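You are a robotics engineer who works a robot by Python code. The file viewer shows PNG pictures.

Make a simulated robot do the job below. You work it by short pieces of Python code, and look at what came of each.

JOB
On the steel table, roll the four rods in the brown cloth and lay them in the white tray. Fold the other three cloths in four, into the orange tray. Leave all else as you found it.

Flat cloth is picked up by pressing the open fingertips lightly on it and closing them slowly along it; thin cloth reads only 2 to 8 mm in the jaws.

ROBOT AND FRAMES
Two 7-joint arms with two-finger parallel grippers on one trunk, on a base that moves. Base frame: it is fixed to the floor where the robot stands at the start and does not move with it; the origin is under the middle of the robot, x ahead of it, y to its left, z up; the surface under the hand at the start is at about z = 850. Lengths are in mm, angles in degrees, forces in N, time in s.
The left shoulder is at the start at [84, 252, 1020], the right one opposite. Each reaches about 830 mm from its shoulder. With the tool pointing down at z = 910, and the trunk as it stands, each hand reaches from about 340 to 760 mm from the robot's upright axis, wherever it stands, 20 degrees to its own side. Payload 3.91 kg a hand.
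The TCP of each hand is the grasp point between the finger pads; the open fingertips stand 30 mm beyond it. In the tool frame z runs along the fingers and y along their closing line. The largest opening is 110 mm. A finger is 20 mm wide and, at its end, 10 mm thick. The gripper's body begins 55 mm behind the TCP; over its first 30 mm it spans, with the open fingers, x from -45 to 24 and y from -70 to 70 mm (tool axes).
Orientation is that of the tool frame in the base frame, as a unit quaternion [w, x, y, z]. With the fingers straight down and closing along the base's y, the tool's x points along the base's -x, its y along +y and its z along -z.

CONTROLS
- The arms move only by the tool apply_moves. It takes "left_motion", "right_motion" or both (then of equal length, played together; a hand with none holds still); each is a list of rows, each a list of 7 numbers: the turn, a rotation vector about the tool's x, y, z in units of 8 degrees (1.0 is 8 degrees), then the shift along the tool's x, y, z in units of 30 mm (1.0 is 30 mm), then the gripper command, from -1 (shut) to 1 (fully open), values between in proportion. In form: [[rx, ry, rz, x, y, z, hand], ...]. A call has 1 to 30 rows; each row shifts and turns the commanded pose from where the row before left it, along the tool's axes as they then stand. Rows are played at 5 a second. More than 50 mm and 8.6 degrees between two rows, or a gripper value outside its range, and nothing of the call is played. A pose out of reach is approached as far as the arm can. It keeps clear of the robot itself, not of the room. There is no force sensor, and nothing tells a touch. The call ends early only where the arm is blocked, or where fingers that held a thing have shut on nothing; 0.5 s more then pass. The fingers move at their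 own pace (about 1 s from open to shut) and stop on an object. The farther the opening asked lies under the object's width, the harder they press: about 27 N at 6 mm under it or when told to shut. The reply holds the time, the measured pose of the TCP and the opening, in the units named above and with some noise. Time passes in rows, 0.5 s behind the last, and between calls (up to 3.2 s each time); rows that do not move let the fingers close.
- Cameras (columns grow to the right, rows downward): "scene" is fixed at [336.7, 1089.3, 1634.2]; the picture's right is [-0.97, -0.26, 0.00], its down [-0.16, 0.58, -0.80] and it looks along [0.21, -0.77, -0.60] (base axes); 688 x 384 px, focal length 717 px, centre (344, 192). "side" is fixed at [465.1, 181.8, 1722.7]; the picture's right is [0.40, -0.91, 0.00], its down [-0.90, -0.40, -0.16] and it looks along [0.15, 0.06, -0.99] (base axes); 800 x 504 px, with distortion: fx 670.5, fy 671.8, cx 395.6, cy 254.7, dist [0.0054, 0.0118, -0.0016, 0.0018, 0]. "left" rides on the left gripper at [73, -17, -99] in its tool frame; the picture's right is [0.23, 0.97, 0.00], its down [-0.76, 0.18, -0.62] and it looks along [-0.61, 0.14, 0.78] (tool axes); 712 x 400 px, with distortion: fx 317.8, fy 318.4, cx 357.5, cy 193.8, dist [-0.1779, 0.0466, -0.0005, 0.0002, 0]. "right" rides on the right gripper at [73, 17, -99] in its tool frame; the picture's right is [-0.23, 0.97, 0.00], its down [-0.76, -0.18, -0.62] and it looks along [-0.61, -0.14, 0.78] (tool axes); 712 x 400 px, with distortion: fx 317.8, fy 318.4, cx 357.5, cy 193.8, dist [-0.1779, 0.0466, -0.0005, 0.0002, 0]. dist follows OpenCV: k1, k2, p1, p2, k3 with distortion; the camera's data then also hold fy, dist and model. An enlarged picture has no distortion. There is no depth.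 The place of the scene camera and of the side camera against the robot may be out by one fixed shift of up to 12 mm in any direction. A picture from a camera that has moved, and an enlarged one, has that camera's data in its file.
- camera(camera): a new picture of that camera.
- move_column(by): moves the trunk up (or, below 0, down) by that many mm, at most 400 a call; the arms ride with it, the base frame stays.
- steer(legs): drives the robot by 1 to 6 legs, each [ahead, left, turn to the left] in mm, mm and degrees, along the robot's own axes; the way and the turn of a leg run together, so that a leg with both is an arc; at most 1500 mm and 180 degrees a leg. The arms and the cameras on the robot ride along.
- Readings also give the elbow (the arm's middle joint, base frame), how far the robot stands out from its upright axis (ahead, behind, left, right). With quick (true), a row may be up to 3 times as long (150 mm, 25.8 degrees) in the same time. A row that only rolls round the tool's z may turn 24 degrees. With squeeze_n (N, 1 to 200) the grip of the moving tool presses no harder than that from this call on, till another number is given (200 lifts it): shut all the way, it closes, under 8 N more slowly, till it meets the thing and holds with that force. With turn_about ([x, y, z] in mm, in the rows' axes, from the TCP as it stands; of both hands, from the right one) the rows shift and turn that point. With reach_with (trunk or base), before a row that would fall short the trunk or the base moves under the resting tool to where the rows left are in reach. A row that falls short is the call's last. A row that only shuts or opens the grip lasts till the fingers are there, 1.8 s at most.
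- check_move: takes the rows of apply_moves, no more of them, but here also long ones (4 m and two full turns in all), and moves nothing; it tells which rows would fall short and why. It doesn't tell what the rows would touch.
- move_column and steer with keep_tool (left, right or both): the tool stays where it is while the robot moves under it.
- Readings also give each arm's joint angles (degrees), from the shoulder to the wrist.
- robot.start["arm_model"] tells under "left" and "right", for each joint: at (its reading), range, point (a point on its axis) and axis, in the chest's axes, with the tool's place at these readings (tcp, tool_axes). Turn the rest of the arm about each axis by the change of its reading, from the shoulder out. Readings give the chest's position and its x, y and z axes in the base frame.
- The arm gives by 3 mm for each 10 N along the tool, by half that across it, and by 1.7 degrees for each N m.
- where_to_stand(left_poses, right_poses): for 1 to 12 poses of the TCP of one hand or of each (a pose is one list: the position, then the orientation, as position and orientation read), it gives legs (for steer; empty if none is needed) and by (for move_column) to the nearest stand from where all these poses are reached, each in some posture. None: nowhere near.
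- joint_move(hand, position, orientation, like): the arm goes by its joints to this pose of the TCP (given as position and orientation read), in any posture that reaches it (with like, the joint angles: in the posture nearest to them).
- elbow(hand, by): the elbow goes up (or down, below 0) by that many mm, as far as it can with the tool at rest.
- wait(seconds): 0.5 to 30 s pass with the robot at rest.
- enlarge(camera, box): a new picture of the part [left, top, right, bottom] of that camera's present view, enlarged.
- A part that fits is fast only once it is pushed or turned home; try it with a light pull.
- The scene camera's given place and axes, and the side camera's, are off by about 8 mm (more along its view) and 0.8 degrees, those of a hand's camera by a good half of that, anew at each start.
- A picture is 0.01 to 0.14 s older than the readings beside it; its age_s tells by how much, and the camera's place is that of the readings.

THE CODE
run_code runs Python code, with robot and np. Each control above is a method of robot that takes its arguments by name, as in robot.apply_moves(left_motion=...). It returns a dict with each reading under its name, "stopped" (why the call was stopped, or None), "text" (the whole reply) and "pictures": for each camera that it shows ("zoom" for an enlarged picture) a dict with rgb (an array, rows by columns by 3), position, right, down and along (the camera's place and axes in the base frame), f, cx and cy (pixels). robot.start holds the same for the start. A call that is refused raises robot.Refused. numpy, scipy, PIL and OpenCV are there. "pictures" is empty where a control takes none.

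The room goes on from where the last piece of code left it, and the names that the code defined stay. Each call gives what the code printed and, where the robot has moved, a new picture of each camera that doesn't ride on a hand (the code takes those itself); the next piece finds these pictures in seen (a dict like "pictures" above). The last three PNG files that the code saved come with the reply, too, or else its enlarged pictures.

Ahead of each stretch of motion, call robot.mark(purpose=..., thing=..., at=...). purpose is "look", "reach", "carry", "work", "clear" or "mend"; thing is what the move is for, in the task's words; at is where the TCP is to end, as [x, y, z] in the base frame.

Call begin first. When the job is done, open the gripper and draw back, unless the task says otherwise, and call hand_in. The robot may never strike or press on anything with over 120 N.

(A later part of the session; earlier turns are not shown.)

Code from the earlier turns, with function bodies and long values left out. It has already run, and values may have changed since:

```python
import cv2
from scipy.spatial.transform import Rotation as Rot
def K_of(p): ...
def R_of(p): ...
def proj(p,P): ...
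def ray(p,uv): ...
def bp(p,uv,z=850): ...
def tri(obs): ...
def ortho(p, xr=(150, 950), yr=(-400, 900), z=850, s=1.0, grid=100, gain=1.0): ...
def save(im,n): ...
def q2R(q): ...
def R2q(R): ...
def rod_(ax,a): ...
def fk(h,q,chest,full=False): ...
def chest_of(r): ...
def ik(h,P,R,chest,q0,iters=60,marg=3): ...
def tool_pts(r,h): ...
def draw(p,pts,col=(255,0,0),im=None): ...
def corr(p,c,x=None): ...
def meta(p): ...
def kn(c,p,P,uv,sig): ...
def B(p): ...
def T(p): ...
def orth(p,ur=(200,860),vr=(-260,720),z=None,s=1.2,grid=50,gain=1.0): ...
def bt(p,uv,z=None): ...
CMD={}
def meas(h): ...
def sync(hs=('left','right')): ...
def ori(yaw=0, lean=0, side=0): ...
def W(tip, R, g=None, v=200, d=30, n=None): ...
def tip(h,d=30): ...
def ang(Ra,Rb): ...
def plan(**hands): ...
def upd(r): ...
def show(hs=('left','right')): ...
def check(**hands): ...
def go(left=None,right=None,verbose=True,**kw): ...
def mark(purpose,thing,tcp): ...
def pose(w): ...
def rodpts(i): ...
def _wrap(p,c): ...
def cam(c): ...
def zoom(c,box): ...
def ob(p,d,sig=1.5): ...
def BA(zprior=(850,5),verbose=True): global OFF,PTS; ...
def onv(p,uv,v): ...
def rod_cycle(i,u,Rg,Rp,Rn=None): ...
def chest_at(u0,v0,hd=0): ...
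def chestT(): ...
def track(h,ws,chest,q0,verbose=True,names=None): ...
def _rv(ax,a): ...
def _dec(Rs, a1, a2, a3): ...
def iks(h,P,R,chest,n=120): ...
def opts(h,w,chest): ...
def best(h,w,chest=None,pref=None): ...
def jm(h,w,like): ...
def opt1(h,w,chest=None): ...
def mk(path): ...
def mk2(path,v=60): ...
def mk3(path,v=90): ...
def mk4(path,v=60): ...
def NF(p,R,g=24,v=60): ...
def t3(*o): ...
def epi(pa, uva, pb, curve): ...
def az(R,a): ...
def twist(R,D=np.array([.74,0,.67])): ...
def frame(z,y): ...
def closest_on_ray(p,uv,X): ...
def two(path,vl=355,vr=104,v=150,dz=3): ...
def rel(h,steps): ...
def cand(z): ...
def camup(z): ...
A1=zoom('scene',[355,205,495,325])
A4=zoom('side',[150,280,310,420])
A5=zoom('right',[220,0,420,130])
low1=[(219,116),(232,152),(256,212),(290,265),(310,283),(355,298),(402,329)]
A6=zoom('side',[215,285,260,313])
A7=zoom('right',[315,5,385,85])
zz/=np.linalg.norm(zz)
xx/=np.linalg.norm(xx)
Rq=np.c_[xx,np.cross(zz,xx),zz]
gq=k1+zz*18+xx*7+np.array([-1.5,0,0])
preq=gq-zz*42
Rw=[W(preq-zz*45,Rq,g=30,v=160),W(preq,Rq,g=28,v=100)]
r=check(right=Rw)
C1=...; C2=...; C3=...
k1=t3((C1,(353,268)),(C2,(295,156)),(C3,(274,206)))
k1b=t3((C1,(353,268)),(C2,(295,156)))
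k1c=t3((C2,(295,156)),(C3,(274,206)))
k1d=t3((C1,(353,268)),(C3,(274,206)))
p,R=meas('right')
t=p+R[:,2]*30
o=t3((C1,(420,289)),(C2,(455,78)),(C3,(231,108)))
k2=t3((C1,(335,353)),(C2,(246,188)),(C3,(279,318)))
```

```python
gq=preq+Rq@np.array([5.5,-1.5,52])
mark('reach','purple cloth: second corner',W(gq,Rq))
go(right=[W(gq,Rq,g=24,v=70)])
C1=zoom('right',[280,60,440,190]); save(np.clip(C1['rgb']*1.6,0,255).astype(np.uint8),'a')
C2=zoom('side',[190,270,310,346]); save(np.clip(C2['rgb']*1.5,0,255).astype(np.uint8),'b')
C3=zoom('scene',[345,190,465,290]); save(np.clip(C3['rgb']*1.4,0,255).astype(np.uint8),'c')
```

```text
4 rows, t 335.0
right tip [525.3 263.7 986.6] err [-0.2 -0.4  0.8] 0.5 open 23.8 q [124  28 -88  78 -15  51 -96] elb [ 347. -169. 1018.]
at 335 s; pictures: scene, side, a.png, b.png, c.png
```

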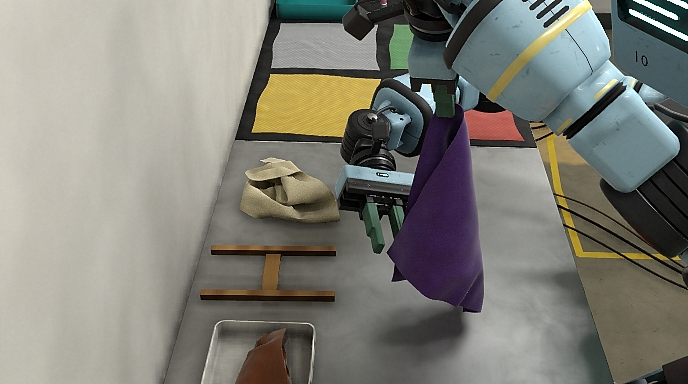

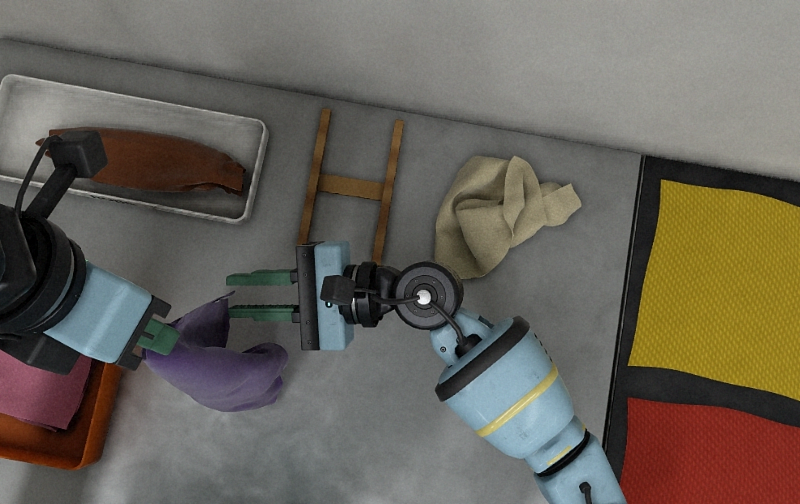

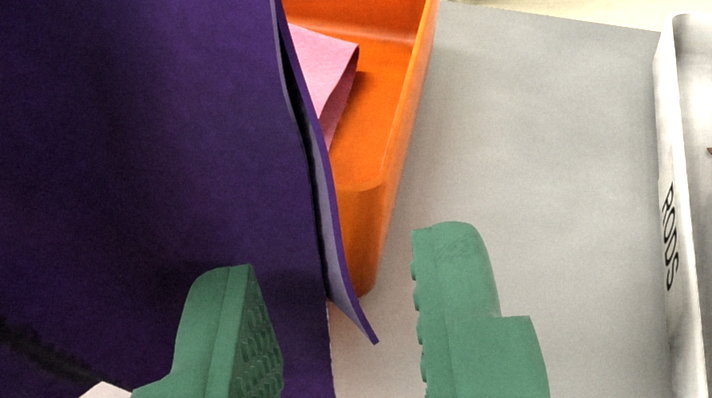

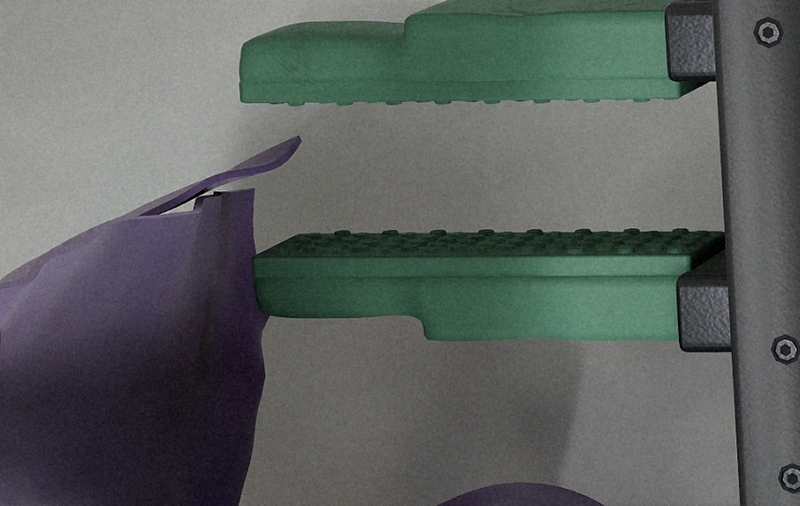

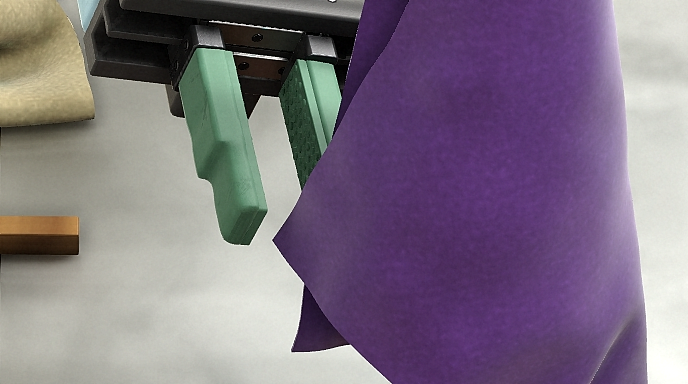

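```python
ims=[]
for i in range(4):
    q=zoom('side',[140,230,380,420]); ims.append(cv2.resize(np.clip(q['rgb']*1.5,0,255).astype(np.uint8),None,fx=0.75,fy=0.75))
save(np.vstack([np.hstack(ims[:2]),np.hstack(ims[2:])]),'a')
pr=cam('right'); save(pr['rgb'],'b')
q=zoom('scene',[320,100,520,330]); save(q['rgb'],'c')
```

```text
at 335 s; pictures: a.png, b.png, c.png
```

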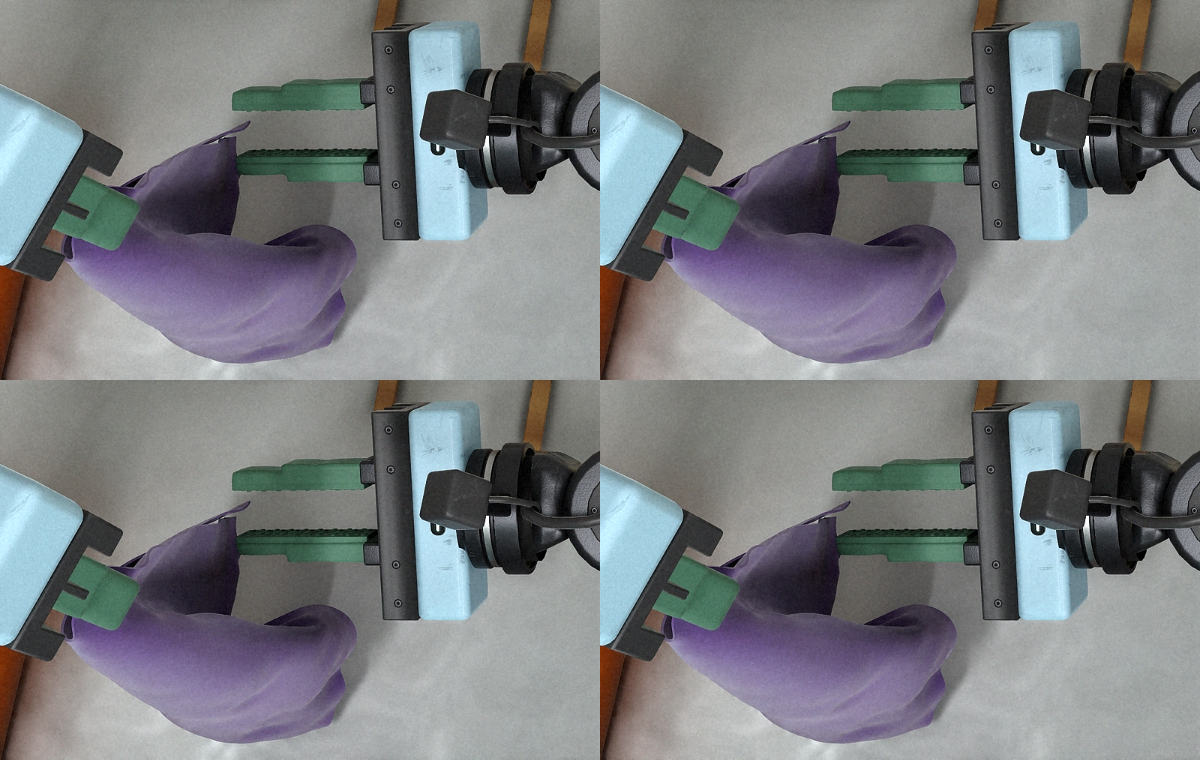

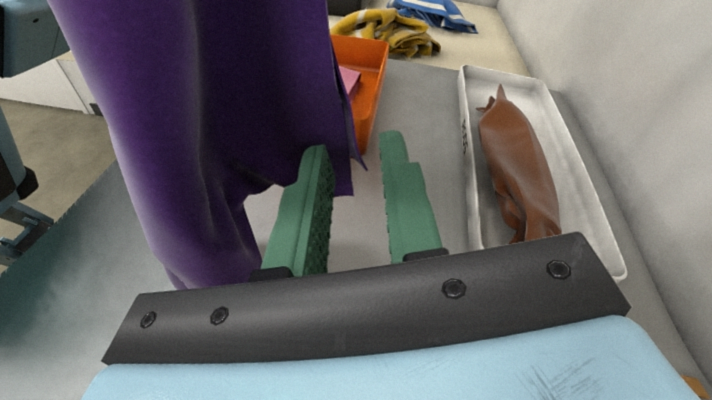

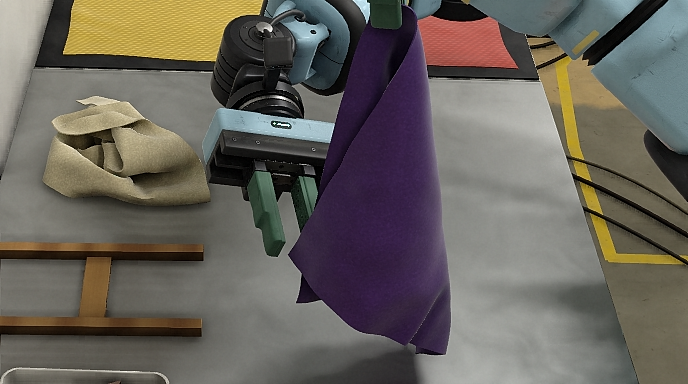

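```python
p,R=meas('right'); t=p+R[:,2]*30
k1=t3((C1,(377,343)),(C2,(300,138)),(C3,(273,241)))
o=t3((C1,(412,231)),(C2,(240,101)),(C3,(268,212))); 
print((R.T@(k1-t)).round(1),(R.T@(o-t)).round(1),(R.T@(k1-o)+[10,12,0]).round(1))
C4=zoom('side',[205,280,255,312]); save(np.clip(C4['rgb']*1.6,0,255).astype(np.uint8),'a')
C5=zoom('right',[290,110,410,200]); save(np.clip(C5['rgb']*2.2,0,255).astype(np.uint8),'b')
```

```text
[536.4 259.4 979.9] [4.6 3.3 1.5]
[539.3 265.4 998.5] [4.5 3.5 1.3]
[-10.2   7.6  -5. ] [ 7.2 16.7 -2.8] [-7.4  2.9 -2.2]
at 335 s; pictures: a.png, b.png
```

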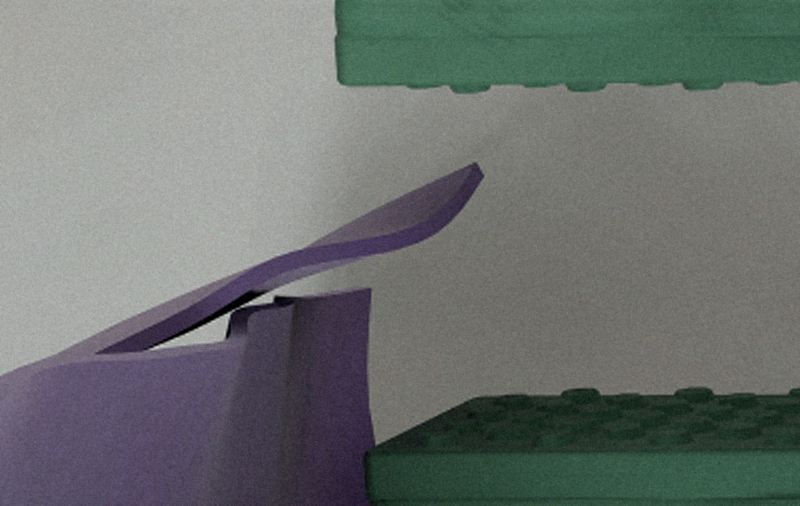

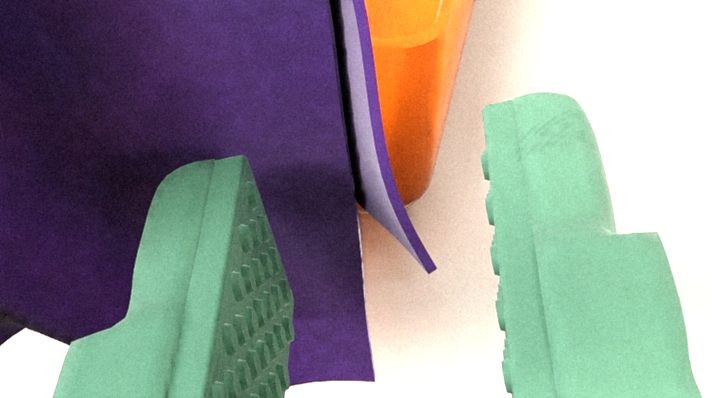

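```python
def rotl(R,ax,deg): return R@Rot.from_rotvec(np.radians(deg)*np.array(ax,float)).as_matrix()
Rq2=rotl(Rq,(0,1,0),17); print(Rq2[:,2].round(2))
piv=gq+Rq[:,0]*10-Rq[:,0]*7+Rq[:,1]*3
gq2=piv-Rq2[:,0]*10+Rq2[:,2]*1
Rw=[W(gq2,Rq2,g=14,n=4)]
r=check(right=Rw)
if 'short' not in r['text']:
    mark('reach','purple cloth: second corner',Rw[-1])
    go(right=Rw)
    C1=zoom('right',[290,90,430,200]); save(np.clip(C1['rgb']*2,0,255).astype(np.uint8),'a')
    C2=zoom('side',[195,275,275,326]); save(np.clip(C2['rgb']*1.5,0,255).astype(np.uint8),'b')
    C3=zoom('scene',[345,200,465,300]); save(np.clip(C3['rgb']*1.4,0,255).astype(np.uint8),'c')
```

```text
[-0.25  0.96  0.11]
4 rows: every row is in reach
4 rows, t 336.6
right tip [529.6 267.5 980.8] err [-0.2 -0.2  0.8] 0.3 open 13.9 q [ 111   23  -78   70   -7   59 -108] elb [ 350. -142.  953.]
at 338 s; pictures: scene, side, a.png, b.png, c.png
```

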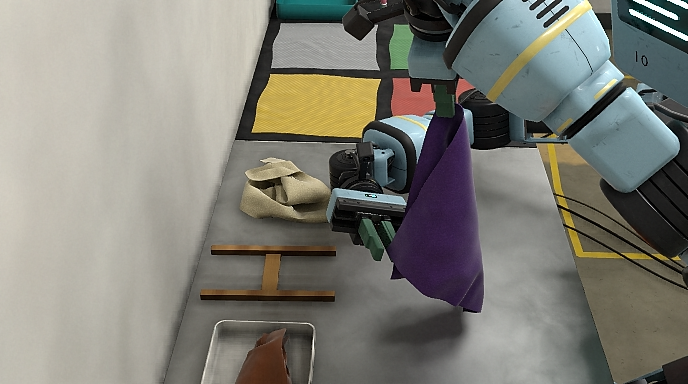

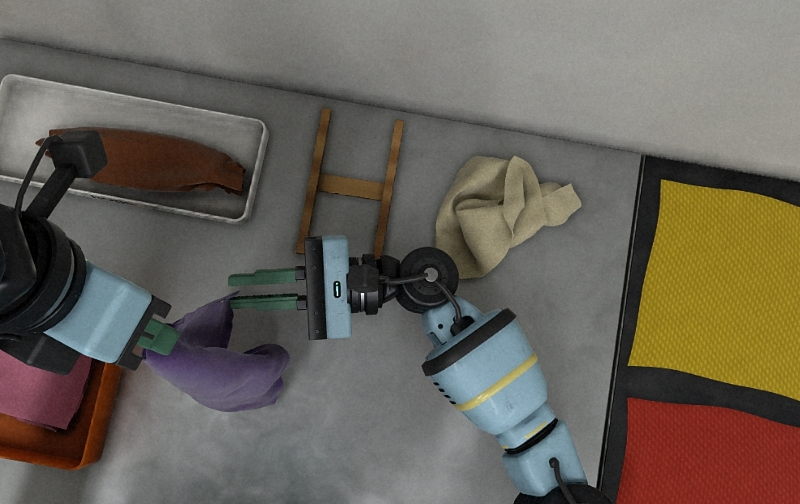

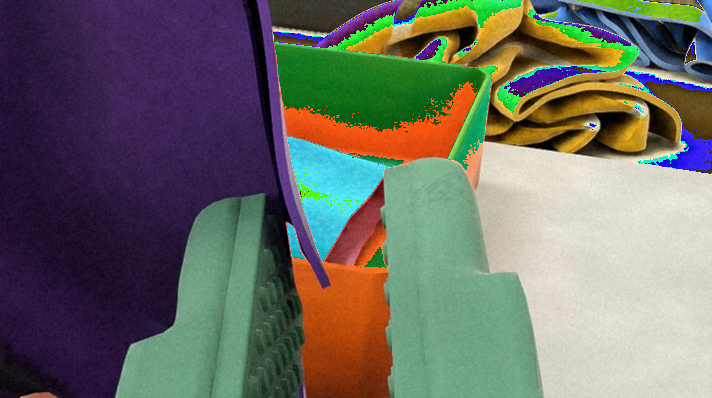

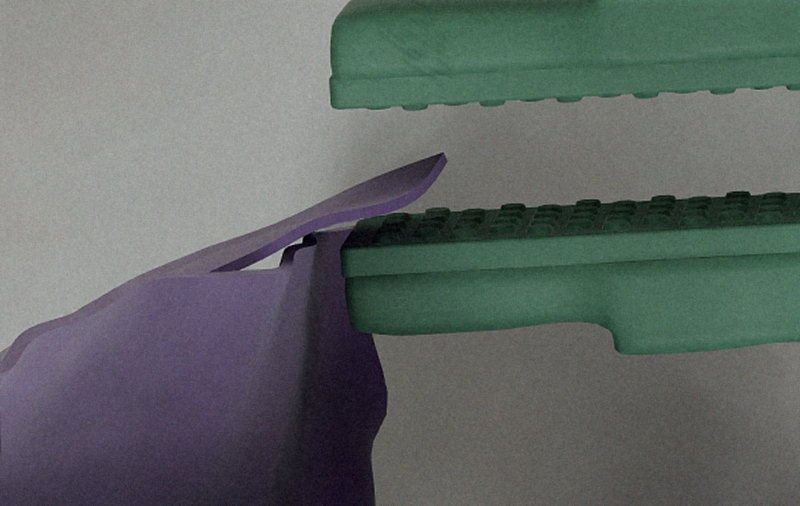

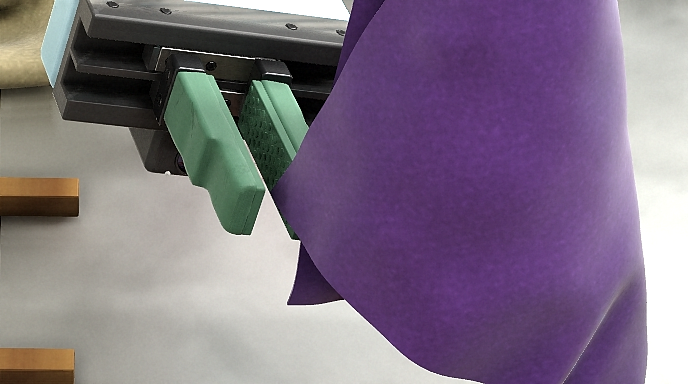

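```python
def br(p,g=1.5): return np.clip(p['rgb'].astype(float)*g,0,255).astype(np.uint8)
gq3=gq2+Rq2@np.array([0,0.5,2.5])
go(right=[W(gq3,Rq2,g=0,n=3),W(gq3,Rq2,g=0,n=1)])
C1=zoom('right',[290,90,430,200]); save(br(C1,1.7),'a')
C2=zoom('side',[195,275,275,326]); save(br(C2),'b')
```

```text
4 rows, t 338.9
right tip [529.5 269.5 980.6] err [-0.1 -0.8  0.2] 0.3 open 1.4 q [ 111   22  -78   70   -7   59 -108] elb [ 350. -141.  953.]
at 340 s; pictures: scene, side, a.png, b.png
```

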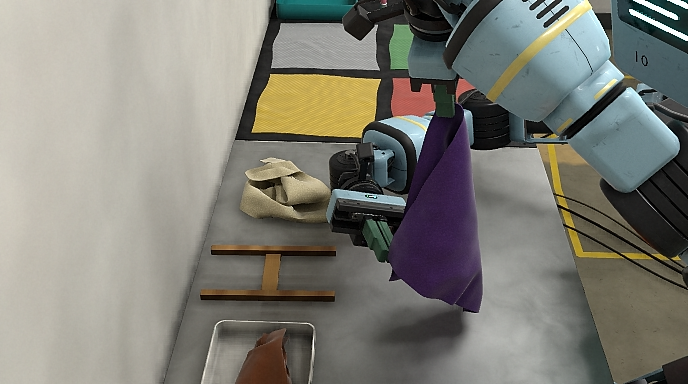

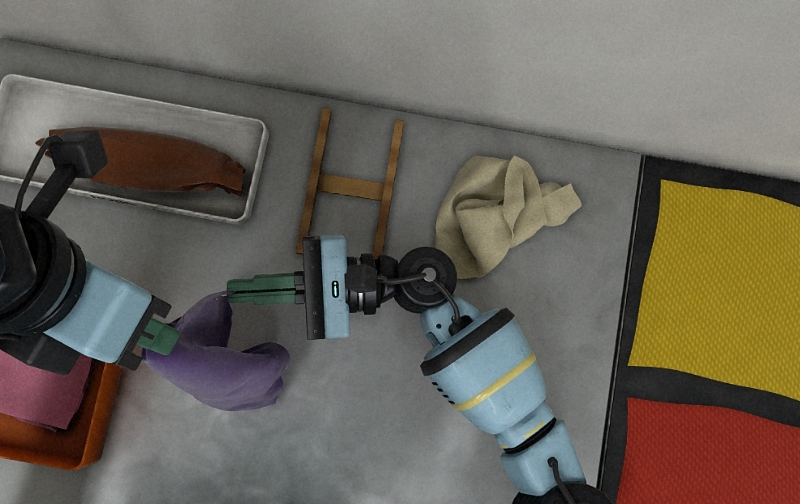

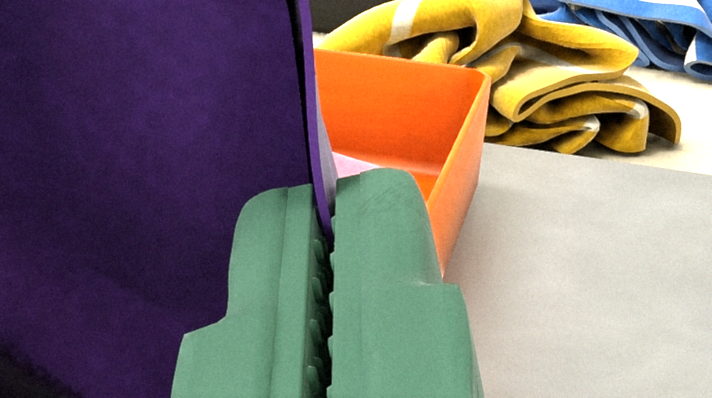

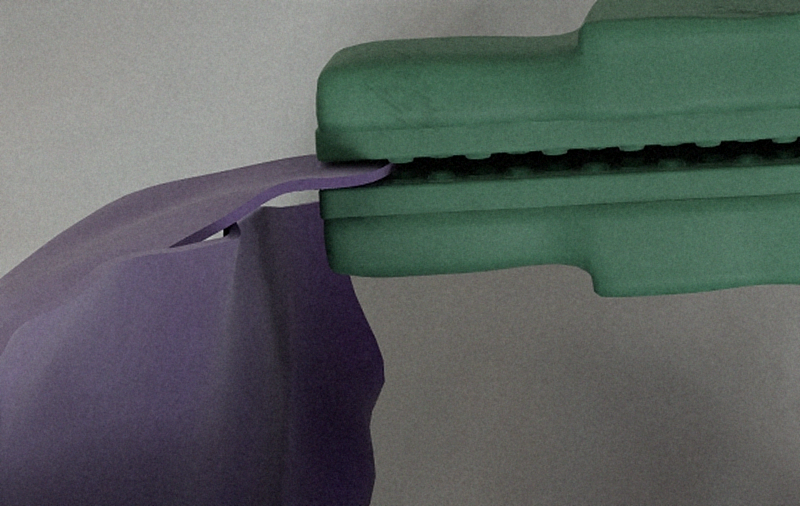

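```python
def optf(h,w,sgn):
    chest=chestT(); Q,m,d=iks(h,w['p'],w['R'],chest)
    if len(Q)==0: return None
    k=(Q[:,2]<=0)&(Q[:,5]*sgn>0)
    if not k.any(): return None
    i=np.where(k)[0][np.argmax(m[k])]; return round(m[i]),Q[i].round().astype(int),fk(h,Q[i],chest,True)[2][3].round()
for name,t,l in (('hang',[500,355,1130],12),('near',[321,355,958],0),('end',[477,355,859],-30),('end40',[477,355,859],-40)):
    for yaw in (-90,-70,-50):
        for sd in (0,-25):
            print(name,yaw,sd,optf('left',W(t,ori(yaw,l,sd)),+1))
```

```text
hang -90 0 (8, array([162,  25, -89,  77, -70, 106, 145]), array([ 287.,  577., 1212.]))
hang -90 -25 (19, array([149,  37, -72,  84, -67,  96, 150]), array([ 292.,  639., 1147.]))
hang -70 0 (7, array([162,  25, -89,  77, -70, 106, 165]), array([ 287.,  577., 1212.]))
hang -70 -25 (7, array([161,  38, -91,  84, -57,  87, 165]), array([ 263.,  645., 1187.]))
hang -50 0 None
hang -50 -25 (6, array([ 137,   31,  -51,   84,  -80,  108, -166]), array([ 324.,  615., 1102.]))
near -90 0 (2, array([ 167,   40, -105,  127,  -56,   83,  170]), array([ 245.,  653., 1199.]))
near -90 -25 (10, array([158,  59, -98, 132, -56,  70, 162]), array([ 205.,  732., 1125.]))
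near -70 0 (13, array([ 140,   40,  -75,  127,  -65,  102, -159]), array([ 300.,  653., 1101.]))
near -70 -25 (10, array([ 106,   45,  -37,  132,  -71,  103, -162]), array([281., 683., 962.]))
near -50 0 (20, array([ 150,   41,  -86,  127,  -62,   95, -142]), array([ 281.,  659., 1139.]))
near -50 -25 (25, array([ 120,   54,  -55,  132,  -66,   90, -147]), array([ 255.,  717., 1021.]))
end -90 0 (20, array([ 147,   16, -126,   70,  -39,   95,  129]), array([ 346.,  532., 1128.]))
end -90 -25 (27, array([ 142,   28, -120,   73,  -32,   88,  116]), array([ 333.,  598., 1099.]))
end -70 0 (20, array([ 147,   16, -126,   70,  -39,   95,  149]), array([ 346.,  532., 1128.]))
end -70 -25 (27, array([ 142,   28, -120,   73,  -32,   88,  136]), array([ 333.,  598., 1099.]))
end -50 0 (9, array([ 152,   12, -138,   70,  -29,   91,  163]), array([ 341.,  510., 1153.]))
end -50 -25 (20, array([ 145,   27, -126,   73,  -27,   86,  152]), array([ 332.,  589., 1114.]))
end40 -90 0 (11, array([ 145,    9, -135,   57,  -28,  104,  121]), array([ 357.,  494., 1114.]))
end40 -90 -25 (17, array([ 141,   20, -128,   61,  -21,   98,  108]), array([ 350.,  554., 1095.]))
end40 -70 0 (11, array([ 145,    9, -135,   57,  -28,  104,  141]), array([ 357.,  494., 1114.]))
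end40 -70 -25 (17, array([ 141,   20, -128,   61,  -21,   98,  128]), array([ 350.,  554., 1095.]))
end40 -50 0 (11, array([ 145,    9, -135,   57,  -28,  104,  161]), array([ 357.,  494., 1114.]))
end40 -50 -25 (17, array([ 141,   20, -128,   61,  -21,   98,  148]), array([ 350.,  554., 1095.]))
at 340 s; pictures: none, as the robot has not moved
```

```python
def hang(yaw,tilt,oop=0):
    # tilt: fingers swing toward tool +x ; oop: fingers swing toward tool +y
    return rotl(rotl(ori(yaw,0,0),(0,1,0),tilt),(1,0,0),-oop)
for yaw in (-170,-155,-140):
    for pos in ([545,190,1205],[560,260,1205]):
        Rh=hang(yaw,52,-8); print(yaw,pos,Rh[:,2].round(2),optf('left',W(pos,Rh),-1))
for H in (-20,10,40):
    zz=[np.cos(np.radians(H)),np.sin(np.radians(H)),-0.15]
    print(H,optf('right',W([505,180,950],camup(zz)),+1))
```

```text
-170 [545, 190, 1205] [ 0.74  0.27 -0.61] (7, array([ 162,   -5,  -81,   64,   68, -108, -107]), array([ 297.,  404., 1224.]))
-170 [560, 260, 1205] [ 0.74  0.27 -0.61] (8, array([ 162,    7,  -84,   74,   70, -105, -108]), array([ 301.,  471., 1226.]))
-155 [545, 190, 1205] [ 0.65  0.46 -0.61] (4, array([ 166,  -15,  -91,   47,   73, -111, -103]), array([ 272.,  347., 1229.]))
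-155 [560, 260, 1205] [ 0.65  0.46 -0.61] (4, array([ 165,   -2,  -91,   62,   72, -111, -101]), array([ 291.,  421., 1235.]))
-140 [545, 190, 1205] [ 0.51  0.61 -0.61] None
-140 [560, 260, 1205] [ 0.51  0.61 -0.61] (2, array([ 168,  -13, -104,   42,   80, -113,  -99]), array([ 273.,  357., 1233.]))
-20 (12, array([ 69, -11, -53, 114, 124, 101,  41]), array([237.,  44., 766.]))
10 (11, array([ 52, -12, -34, 132, 153,  75,  12]), array([159.,  44., 721.]))
40 (10, array([  59,    8,  -22,  133, -154,   68,    3]), array([202., -77., 732.]))
at 340 s; pictures: none, as the robot has not moved
```

```python
def optz(h,w,sgn,zmin=940):
    chest=chestT(); Q,m,d=iks(h,w['p'],w['R'],chest)
    if len(Q)==0: return None
    k=np.where((Q[:,2]<=0)&(Q[:,5]*sgn>0))[0]
    k=[i for i in k if fk(h,Q[i],chest,True)[2][3][2]>zmin]
    if not len(k): return None
    i=k[np.argmax(m[k])]; return round(m[i]),Q[i].round().astype(int),fk(h,Q[i],chest,True)[2][3].round()
for H in (-40,-20,10,40,70):
    zz=[np.cos(np.radians(H)),np.sin(np.radians(H)),-0.2]
    print(H,optz('right',W([515,215,950],camup(zz)),+1),optz('right',W([515,215,950],camup(zz)),-1))
RH2=hang(-155,52,-6)
Lw=[W([480,250,1195],CMD['left'][1],g=0,n=3),W([490,254,1200],hang(-188,12,14),g=0,v=100),W([525,258,1205],hang(-172,34,4),g=0,v=100),W([555,255,1205],RH2,g=0,v=100)]
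Rw=[W(gq3+Rq2[:,1]*5-Rq2[:,2]*12,Rq2,g=22,n=3),W([535,170,985],camup([-0.05,1,-0.05]),g=30,v=200),W([490,115,975],camup([0.3,0.95,-0.15]),g=30),W([450,110,970],camup([0.55,0.8,-0.2]),g=30)]
r=check(left=Lw,right=Rw)
```

```text
-40 (3, array([ 153,  -19, -121,   87, -111,  112,  135]), array([ 313.,   93., 1154.])) (3, array([ 153,  -19, -121,   87,   69, -112,  -45]), array([ 313.,   93., 1154.]))
-20 (12, array([ 157,  -11, -121,  107, -125,  103,  136]), array([ 318.,   45., 1182.])) (12, array([ 157,  -11, -121,  107,   55, -103,  -44]), array([ 318.,   45., 1182.]))
10 (10, array([ 159,    6, -126,  126, -154,   84,  132]), array([ 323.,  -55., 1195.])) (24, array([ 146,   14, -114,  126,   20,  -90,  -63]), array([ 350.,  -96., 1127.]))
40 None (36, array([126,  39, -97, 128,   7, -49, -93]), array([ 315., -229., 1024.]))
70 (52, array([118,  45, -87, 112, -79,  12, -16]), array([ 292., -258.,  993.])) (32, array([ 138,   43, -111,  112, -128,   -5,   42]), array([ 296., -249., 1070.]))
17 rows: every row is in reach
at 340 s; pictures: scene, side
```

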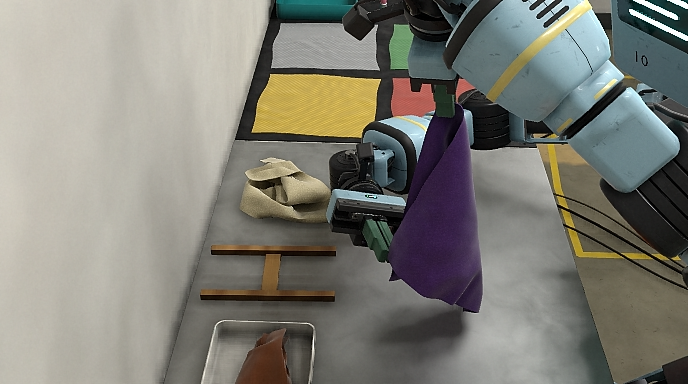

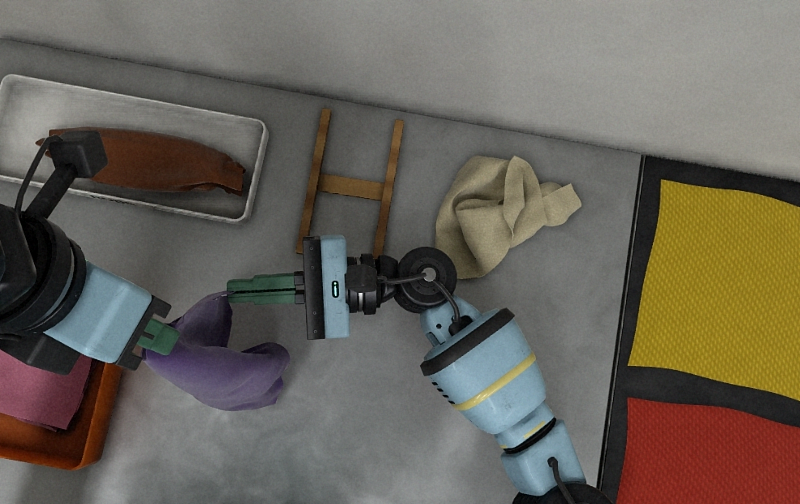

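```python
Rw=[W(gq3+Rq2[:,1]*5-Rq2[:,2]*12,Rq2,g=22,n=3),W([535,175,985],camup([-0.08,1,-0.03]),g=30,v=200),W([505,130,975],camup([0.1,0.98,-0.12]),g=30),W([480,120,970],camup([0.25,0.95,-0.18]),g=30)]
r=check(left=Lw,right=Rw)
if 'short' not in r['text']:
    mark('mend','purple cloth: unwind the second corner',Lw[-1])
    go(left=Lw,right=Rw)
    pl=cam('left'); pr=cam('right'); save(np.vstack([br(pl,1.3),br(pr,1.3)]),'a')
    A1=zoom('scene',[280,80,500,330]); save(br(A1),'b')
```

```text
16 rows: every row is in reach
16 rows, t 343.9
left tip [ 554.7  255.9 1205.6] err [-0.3  0.9  0.5] 0.3 open 2.0 q [ 168   -1  -95   65   78 -107  -99] elb [ 280.  428. 1249.]
right tip [480.5 119.4 970.7] err [ 0.7 -0.7  0.6] 0.5 open 30.4 q [128  62 -96 116 -18  22 -75] elb [ 222. -321. 1029.]
at 346 s; pictures: scene, side, a.png, b.png
```

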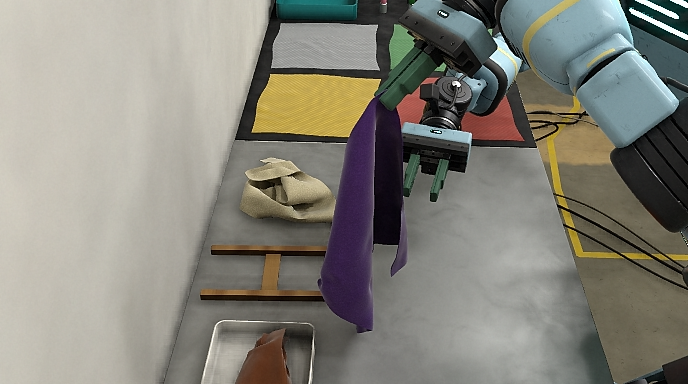

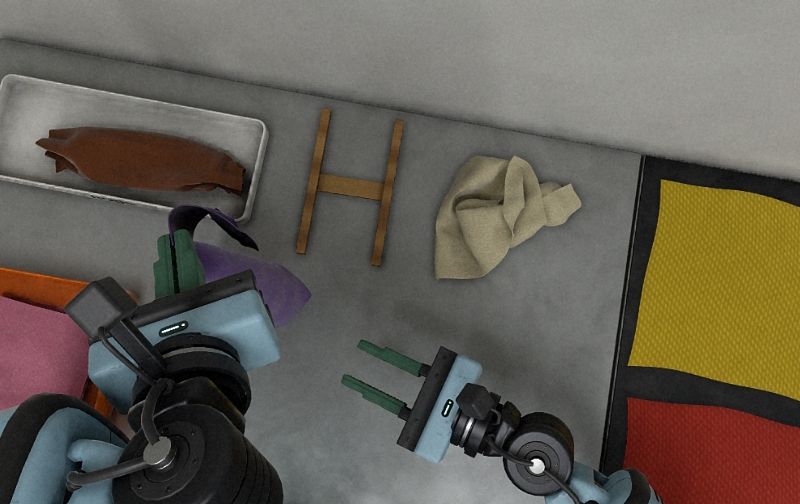

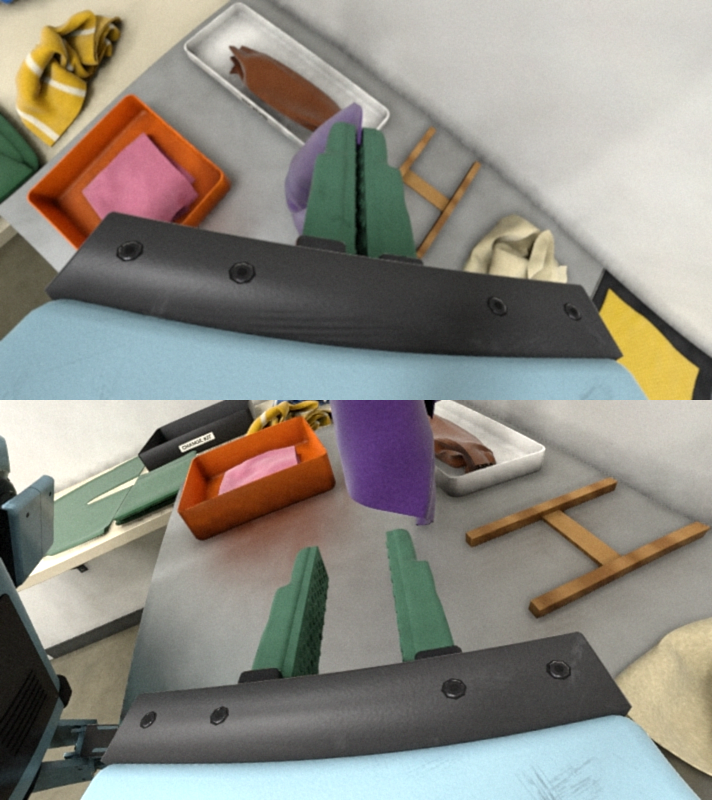

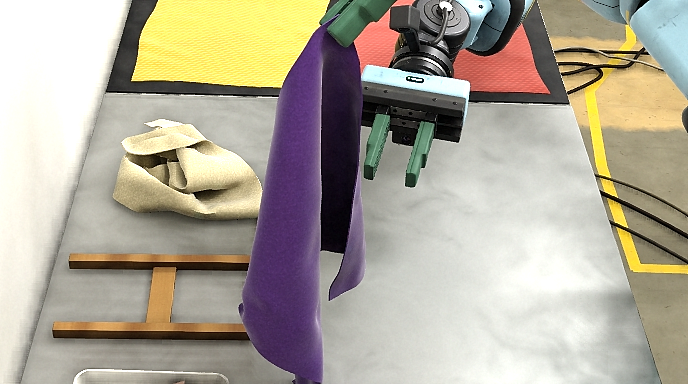

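```python
A1=zoom('scene',[300,200,440,340]); save(br(A1,1.7),'a')
A4=zoom('side',[150,190,330,340]); save(br(A4,1.7),'b')
A5=zoom('right',[300,0,480,140]); save(br(A5,1.5),'c')
```

```text
at 347 s; pictures: a.png, b.png, c.png
```

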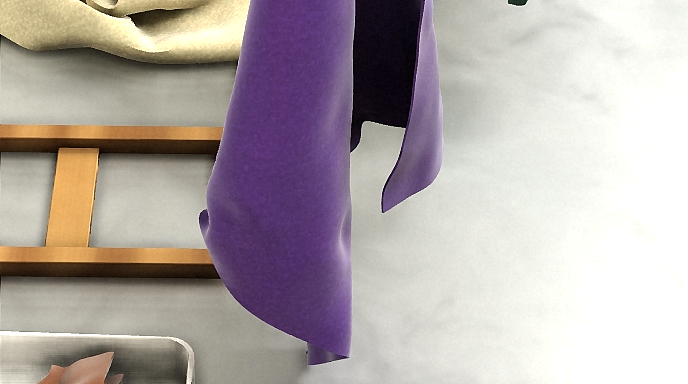

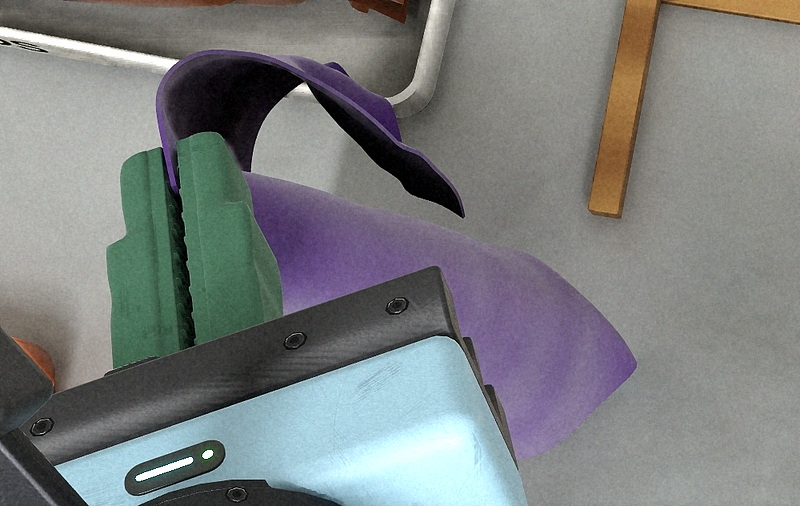

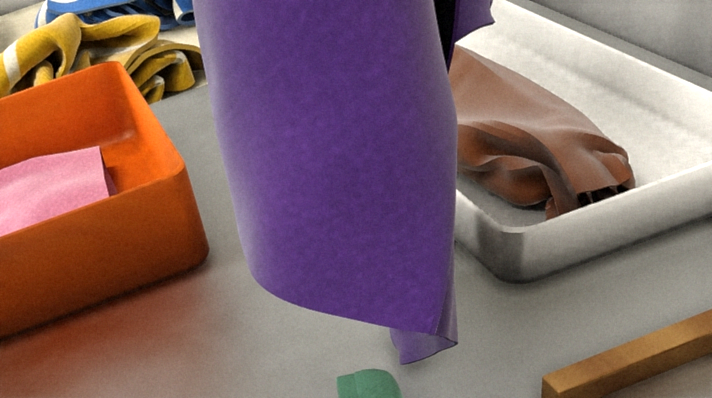

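```python
A2=zoom('scene',[320,70,440,200]); save(br(A2,1.8),'a')
A3=zoom('left',[250,80,420,240]); save(br(A3,1.5),'b')
```

```text
at 347 s; pictures: a.png, b.png
```

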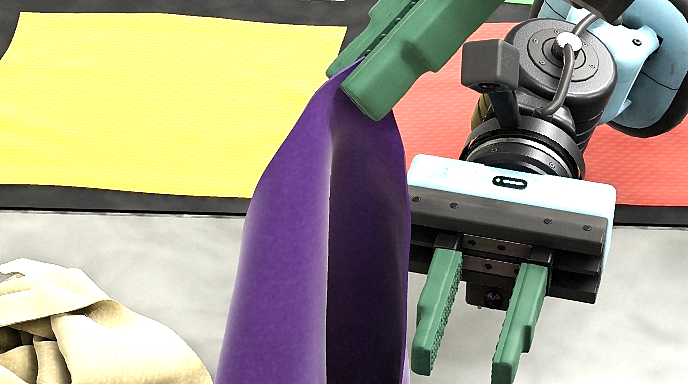

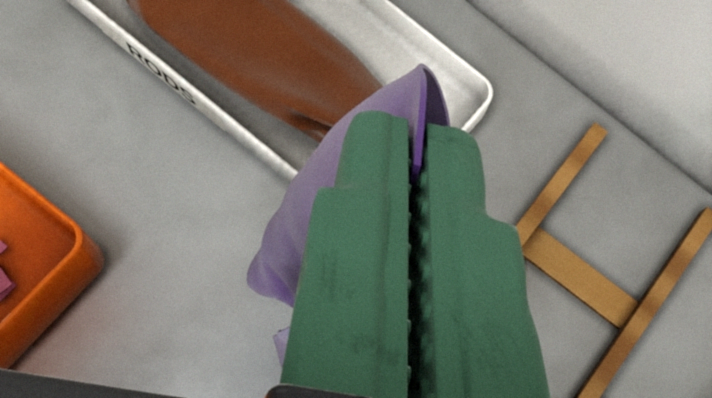

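```python
def lf(yaw,tilt,lean): return rod_((0,1,0),np.radians(-lean))@hang(yaw,tilt)
def optw(h,w,zmin=940):
    chest=chestT(); Q,m,d=iks(h,w['p'],w['R'],chest)
    if len(Q)==0: return None
    k=np.where((Q[:,2]<=0)&(Q[:,5]<0)&(Q[:,6]<0)&(Q[:,4]>0))[0]
    k=[i for i in k if fk(h,Q[i],chest,True)[2][3][2]>zmin]
    if not len(k): return None
    i=k[np.argmax(m[k])]; return round(m[i]),Q[i].round().astype(int),fk(h,Q[i],chest,True)[2][3].round()
for name,t,l in (('hang',[500,355,1130],10),('near',[321,355,958],0),('end',[477,355,859],-20),('end',[477,355,859],-35)):
    for yaw in (-270,-250,-230):
        for tilt in (20,40,55):
            print(name,l,yaw,tilt,optw('left',W(t,lf(yaw,tilt,l))))
kF2=t3((A1,(200,214)),(A4,(464,216)),(A5,(494,22)))
kF1=bt(A1,(383,212),945); print(kF1)
```

```text
hang 10 -270 20 None
hang 10 -270 40 None
hang 10 -270 55 None
hang 10 -250 20 None
hang 10 -250 40 None
hang 10 -250 55 None
hang 10 -230 20 (4, array([ 138,   31,  -52,   92,   91, -110, -168]), array([ 323.,  612., 1109.]))
hang 10 -230 40 (5, array([ 133,   44,  -51,  107,   90,  -87, -167]), array([ 290.,  675., 1075.]))
hang 10 -230 55 (5, array([ 130,   55,  -56,  116,   90,  -65, -167]), array([ 248.,  719., 1059.]))
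near 0 -270 20 None
near 0 -270 40 None
near 0 -270 55 None
near 0 -250 20 (13, array([ 116,   47,  -47,  136,  106, -101, -159]), array([ 283.,  689., 1004.]))
near 0 -250 40 (4, array([  94,   56,  -28,  144,  101,  -85, -168]), array([220., 732., 945.]))
near 0 -250 55 None
near 0 -230 20 (25, array([ 137,   52,  -69,  139,  106,  -88, -139]), array([ 256.,  709., 1079.]))
near 0 -230 40 None
near 0 -230 55 None
end -20 -270 20 None
end -20 -270 40 None
end -20 -270 55 None
end -20 -250 20 None
end -20 -250 40 None
end -20 -250 55 None
end -20 -230 20 (5, array([ 106,   33,  -54,   97,   91, -106, -167]), array([319., 626., 943.]))
end -20 -230 40 (6, array([ 103,   48,  -57,  111,   91,  -81, -166]), array([269., 692., 946.]))
end -20 -230 55 (6, array([ 106,   59,  -68,  120,   90,  -56, -166]), array([225., 734., 970.]))
end -35 -270 20 None
end -35 -270 40 None
end -35 -270 55 None
end -35 -250 20 None
end -35 -250 40 None
end -35 -250 55 None
end -35 -230 20 (3, array([ 110,   30,  -61,   82,  102, -111, -169]), array([334., 605., 961.]))
end -35 -230 40 (6, array([ 105,   42,  -58,   99,  101,  -90, -166]), array([291., 669., 950.]))
end -35 -230 55 (7, array([ 103,   53,  -60,  110,  100,  -70, -165]), array([250., 711., 951.]))
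[608.7 265.5 952.4] [25.1 26.5 16.3]
[[539.44 271.58 945.  ]]
at 347 s; pictures: none, as the robot has not moved
```

```python
kF2=t3((A4,(464,216)),(A5,(494,22)))
a=np.radians(20); Ft=np.c_[[np.sin(a),0,np.cos(a)],[-np.cos(a),0,np.sin(a)]]; Ft=np.c_[Ft,np.cross(Ft[:,0],Ft[:,1])]
def ideal(f2,f1):
    M=np.c_[f2,f1,np.cross(f2,f1)].astype(float); return M@Ft.T
body=np.array([[x,y,z] for x in (-45,24) for y in (-70,70) for z in (-85,-115)]+[[x,y,-129+dz] for x in (55,95) for y in (-37,3) for dz in (-20,20)])
def clear_ok(t,R,zmin=856):
    P=t+body@R.T
    if P[:,2].min()<zmin: return False
    k=(P[:,1]>400)&(P[:,0]<531)&(P[:,2]<907)
    return not k.any()
rng=np.random.default_rng(0)
for name,t,f1 in (('hang',[500,355,1130],[0,0,-1]),('near',[321,355,958],[0.2,0,-0.98]),('mid',[415,355,945],[-0.5,0,-0.866]),('end',[477,355,860],[-1,0,0])):
    Ri=ideal([0,-1,0],f1); res=[]
    for yaw in range(-260,-195,10):
        for tilt in range(0,70,10):
            for l in range(-50,31,10):
                R=lf(yaw,tilt,l)
                if not clear_ok(np.array(t,float),R): continue
                res.append((ang(R,Ri),yaw,tilt,l))
    res.sort(); n=0
    for e,yaw,tilt,l in res:
        o=optw('left',W(t,lf(yaw,tilt,l)),950)
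        if o and o[0]>=5:
            print(name,round(e),yaw,tilt,l,o); n+=1
            if n>=3: break
```

```text
[587.4 239.9 979.9] [3. 3.]
hang 39 -240 60 -20 (5, array([ 112,   24,  -16,   94,   90, -108, -167]), array([343., 592., 985.]))
hang 41 -230 60 0 (7, array([ 119,   48,  -40,  113,   89,  -76, -165]), array([ 278.,  695., 1022.]))
hang 41 -230 60 10 (6, array([ 134,   59,  -63,  119,   90,  -54, -166]), array([ 227.,  734., 1065.]))
near 44 -250 40 -10 (5, array([  99,   57,  -35,  138,  109,  -85, -167]), array([225., 732., 960.]))
near 48 -250 30 0 (10, array([ 102,   48,  -32,  140,  102,  -99, -162]), array([266., 698., 954.]))
near 51 -240 40 -10 (19, array([ 100,   55,  -33,  141,  103,  -88, -153]), array([234., 725., 958.]))
mid 32 -240 60 -30 (5, array([  98,   60,  -45,  123,  109,  -69, -167]), array([214., 739., 956.]))
mid 34 -240 60 -40 (8, array([ 101,   57,  -47,  117,  114,  -74, -164]), array([228., 730., 959.]))
mid 36 -240 50 -30 (7, array([ 101,   52,  -44,  117,  109,  -84, -165]), array([250., 712., 954.]))
end 67 -220 20 -50 (6, array([ 124,   27,  -86,   68,  122, -108, -166]), array([ 349.,  584., 1021.]))
end 67 -220 30 -40 (14, array([ 113,   35,  -67,   89,  105, -101, -158]), array([322., 633., 978.]))
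end 68 -210 50 -50 (29, array([ 117,   43,  -73,  100,  103,  -86, -143]), array([298., 671., 997.]))
at 347 s; pictures: none, as the robot has not moved
```

```python
A6=zoom('side',[185,195,275,260]); save(br(A6,2.2),'a')
A7=zoom('right',[400,0,450,28]); save(br(A7,2),'b')
print('lobe'); t3((A4,(636,366)),(A5,(436,333)))
for uv in [(400,140),(388,100),(345,72)]: epi(A4,uv,A1,[(203,210),(200,220),(207,250),(230,295),(280,335),(347,358)])
for uv in [(430,195),(405,185),(380,165),(350,137)]: epi(A4,uv,A5,[(494,22),(475,30),(457,42)])
print()
for uv in [(455,195),(440,170),(420,150)]: epi(A4,uv,A5,[(494,22),(490,10),(492,0)])
```

```text
lobe
[546.7 184.  925.6] [3.2 3.2]
[617.1 287.5 906. ] 0.0
[626.4 287.4 933.6] 0.0
[628.7 296.8 960.3] 0.3
[590.5 255.7 972.7] 0.0
[592.9 265.9 968.2] 0.0
[598.7 276.8 964.2] 0.0
[607.1 290.3 959.5] 0.0

[591.5 245.1 981. ] 0.6
[598.8 254.1 973.9] 0.6
[604.3 263.4 970.4] 1.2
at 347 s; pictures: a.png, b.png
```

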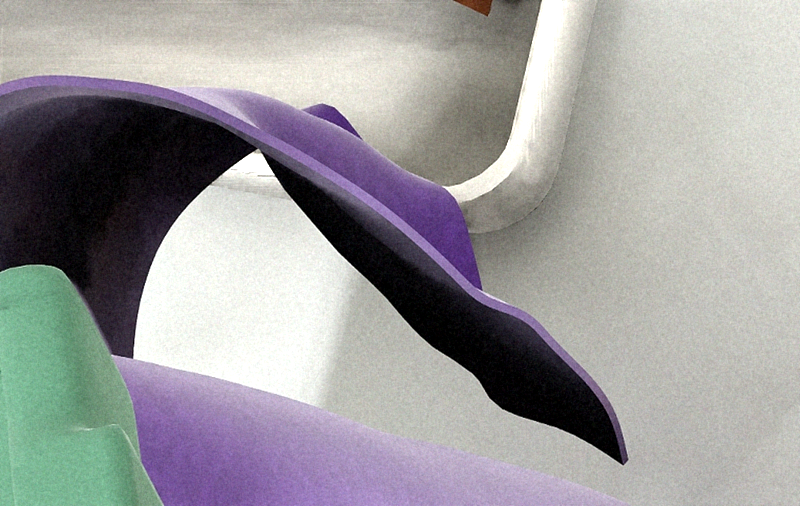

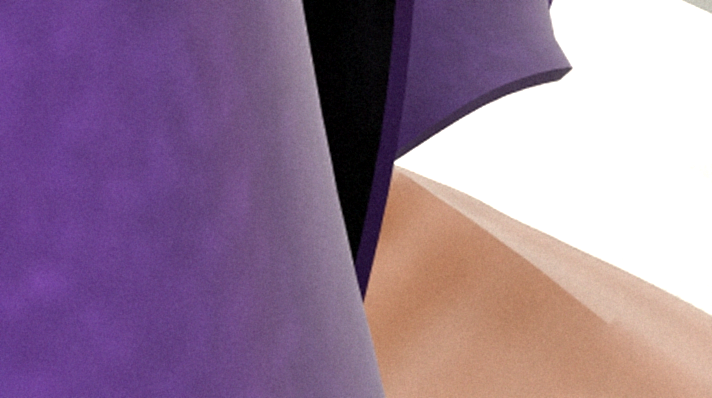

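```python
A5=zoom('right',[370,0,470,100]); im=br(A5,1.8); im1=br(A1,1.7)
for uv,col in (((625,463),(255,0,0)),((480,295),(0,255,0)),((325,105),(0,255,255)),((500,405),(255,255,0))):
    pts=[B(bt(A6,uv,z)[0]) for z in range(900,1041,10)]
    im=draw(A5,pts,col,im); im1=draw(A1,pts,col,im1)
    print([bt(A6,uv,z)[0].round() for z in (900,970,1040)])
save(im,'a'); save(im1,'b')
```

```text
[array([594., 260., 900.]), array([585., 243., 970.]), array([ 577.,  227., 1040.])]
[array([616., 288., 900.]), array([606., 270., 970.]), array([ 596.,  251., 1040.])]
[array([642., 320., 900.]), array([630., 298., 970.]), array([ 617.,  277., 1040.])]
[array([599., 281., 900.]), array([591., 263., 970.]), array([ 582.,  245., 1040.])]
at 347 s; pictures: a.png, b.png
```

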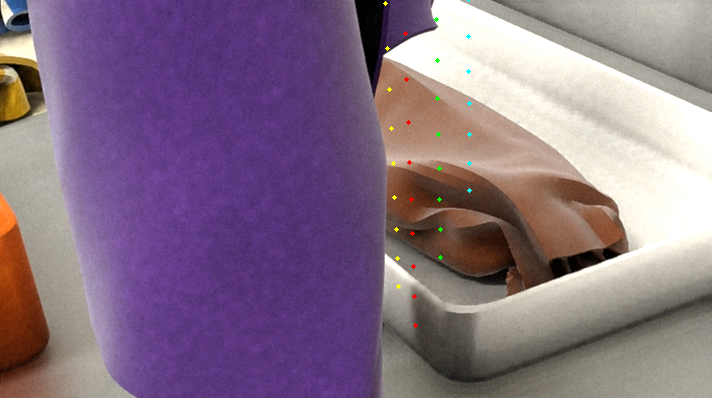

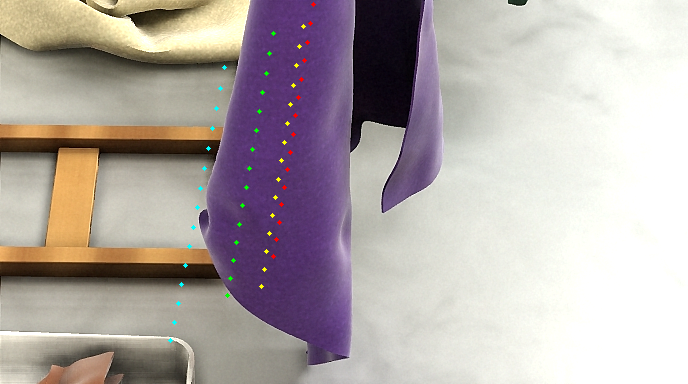

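```python
k=np.array([587,247,950.])
zz=np.array([np.cos(np.radians(86)),np.sin(np.radians(86)),-0.25]); zz/=np.linalg.norm(zz); xx=np.array([0.12,0,1.]); xx-=zz*(xx@zz); xx/=np.linalg.norm(xx)
Rq=np.c_[xx,np.cross(zz,xx),zz]
preq=k-zz*45+xx*9
Rw=[W(preq-zz*50+[-15,0,0],Rq,g=32,v=160),W(preq,Rq,g=32,v=100)]
r=check(right=Rw)
if 'short' not in r['text']:
    mark('reach','purple cloth: second corner',W(k+zz*18+xx*9,Rq))
    go(right=Rw)
    C1=zoom('right',[270,20,470,170]); save(br(C1,1.7),'a')
    C2=zoom('side',[205,200,345,290]); save(br(C2,1.7),'b')
    C3=zoom('scene',[285,170,425,300]); save(br(C3,1.5),'c')
```

```text
7 rows: every row is in reach
7 rows, t 349.3
right tip [584.9 205.2 970.3] err [-0.2 -0.4  0.6] 0.3 open 30.4 q [129  34 -96  79 -14  43 -72] elb [ 332. -202. 1036.]
at 350 s; pictures: scene, side, a.png, b.png, c.png
```

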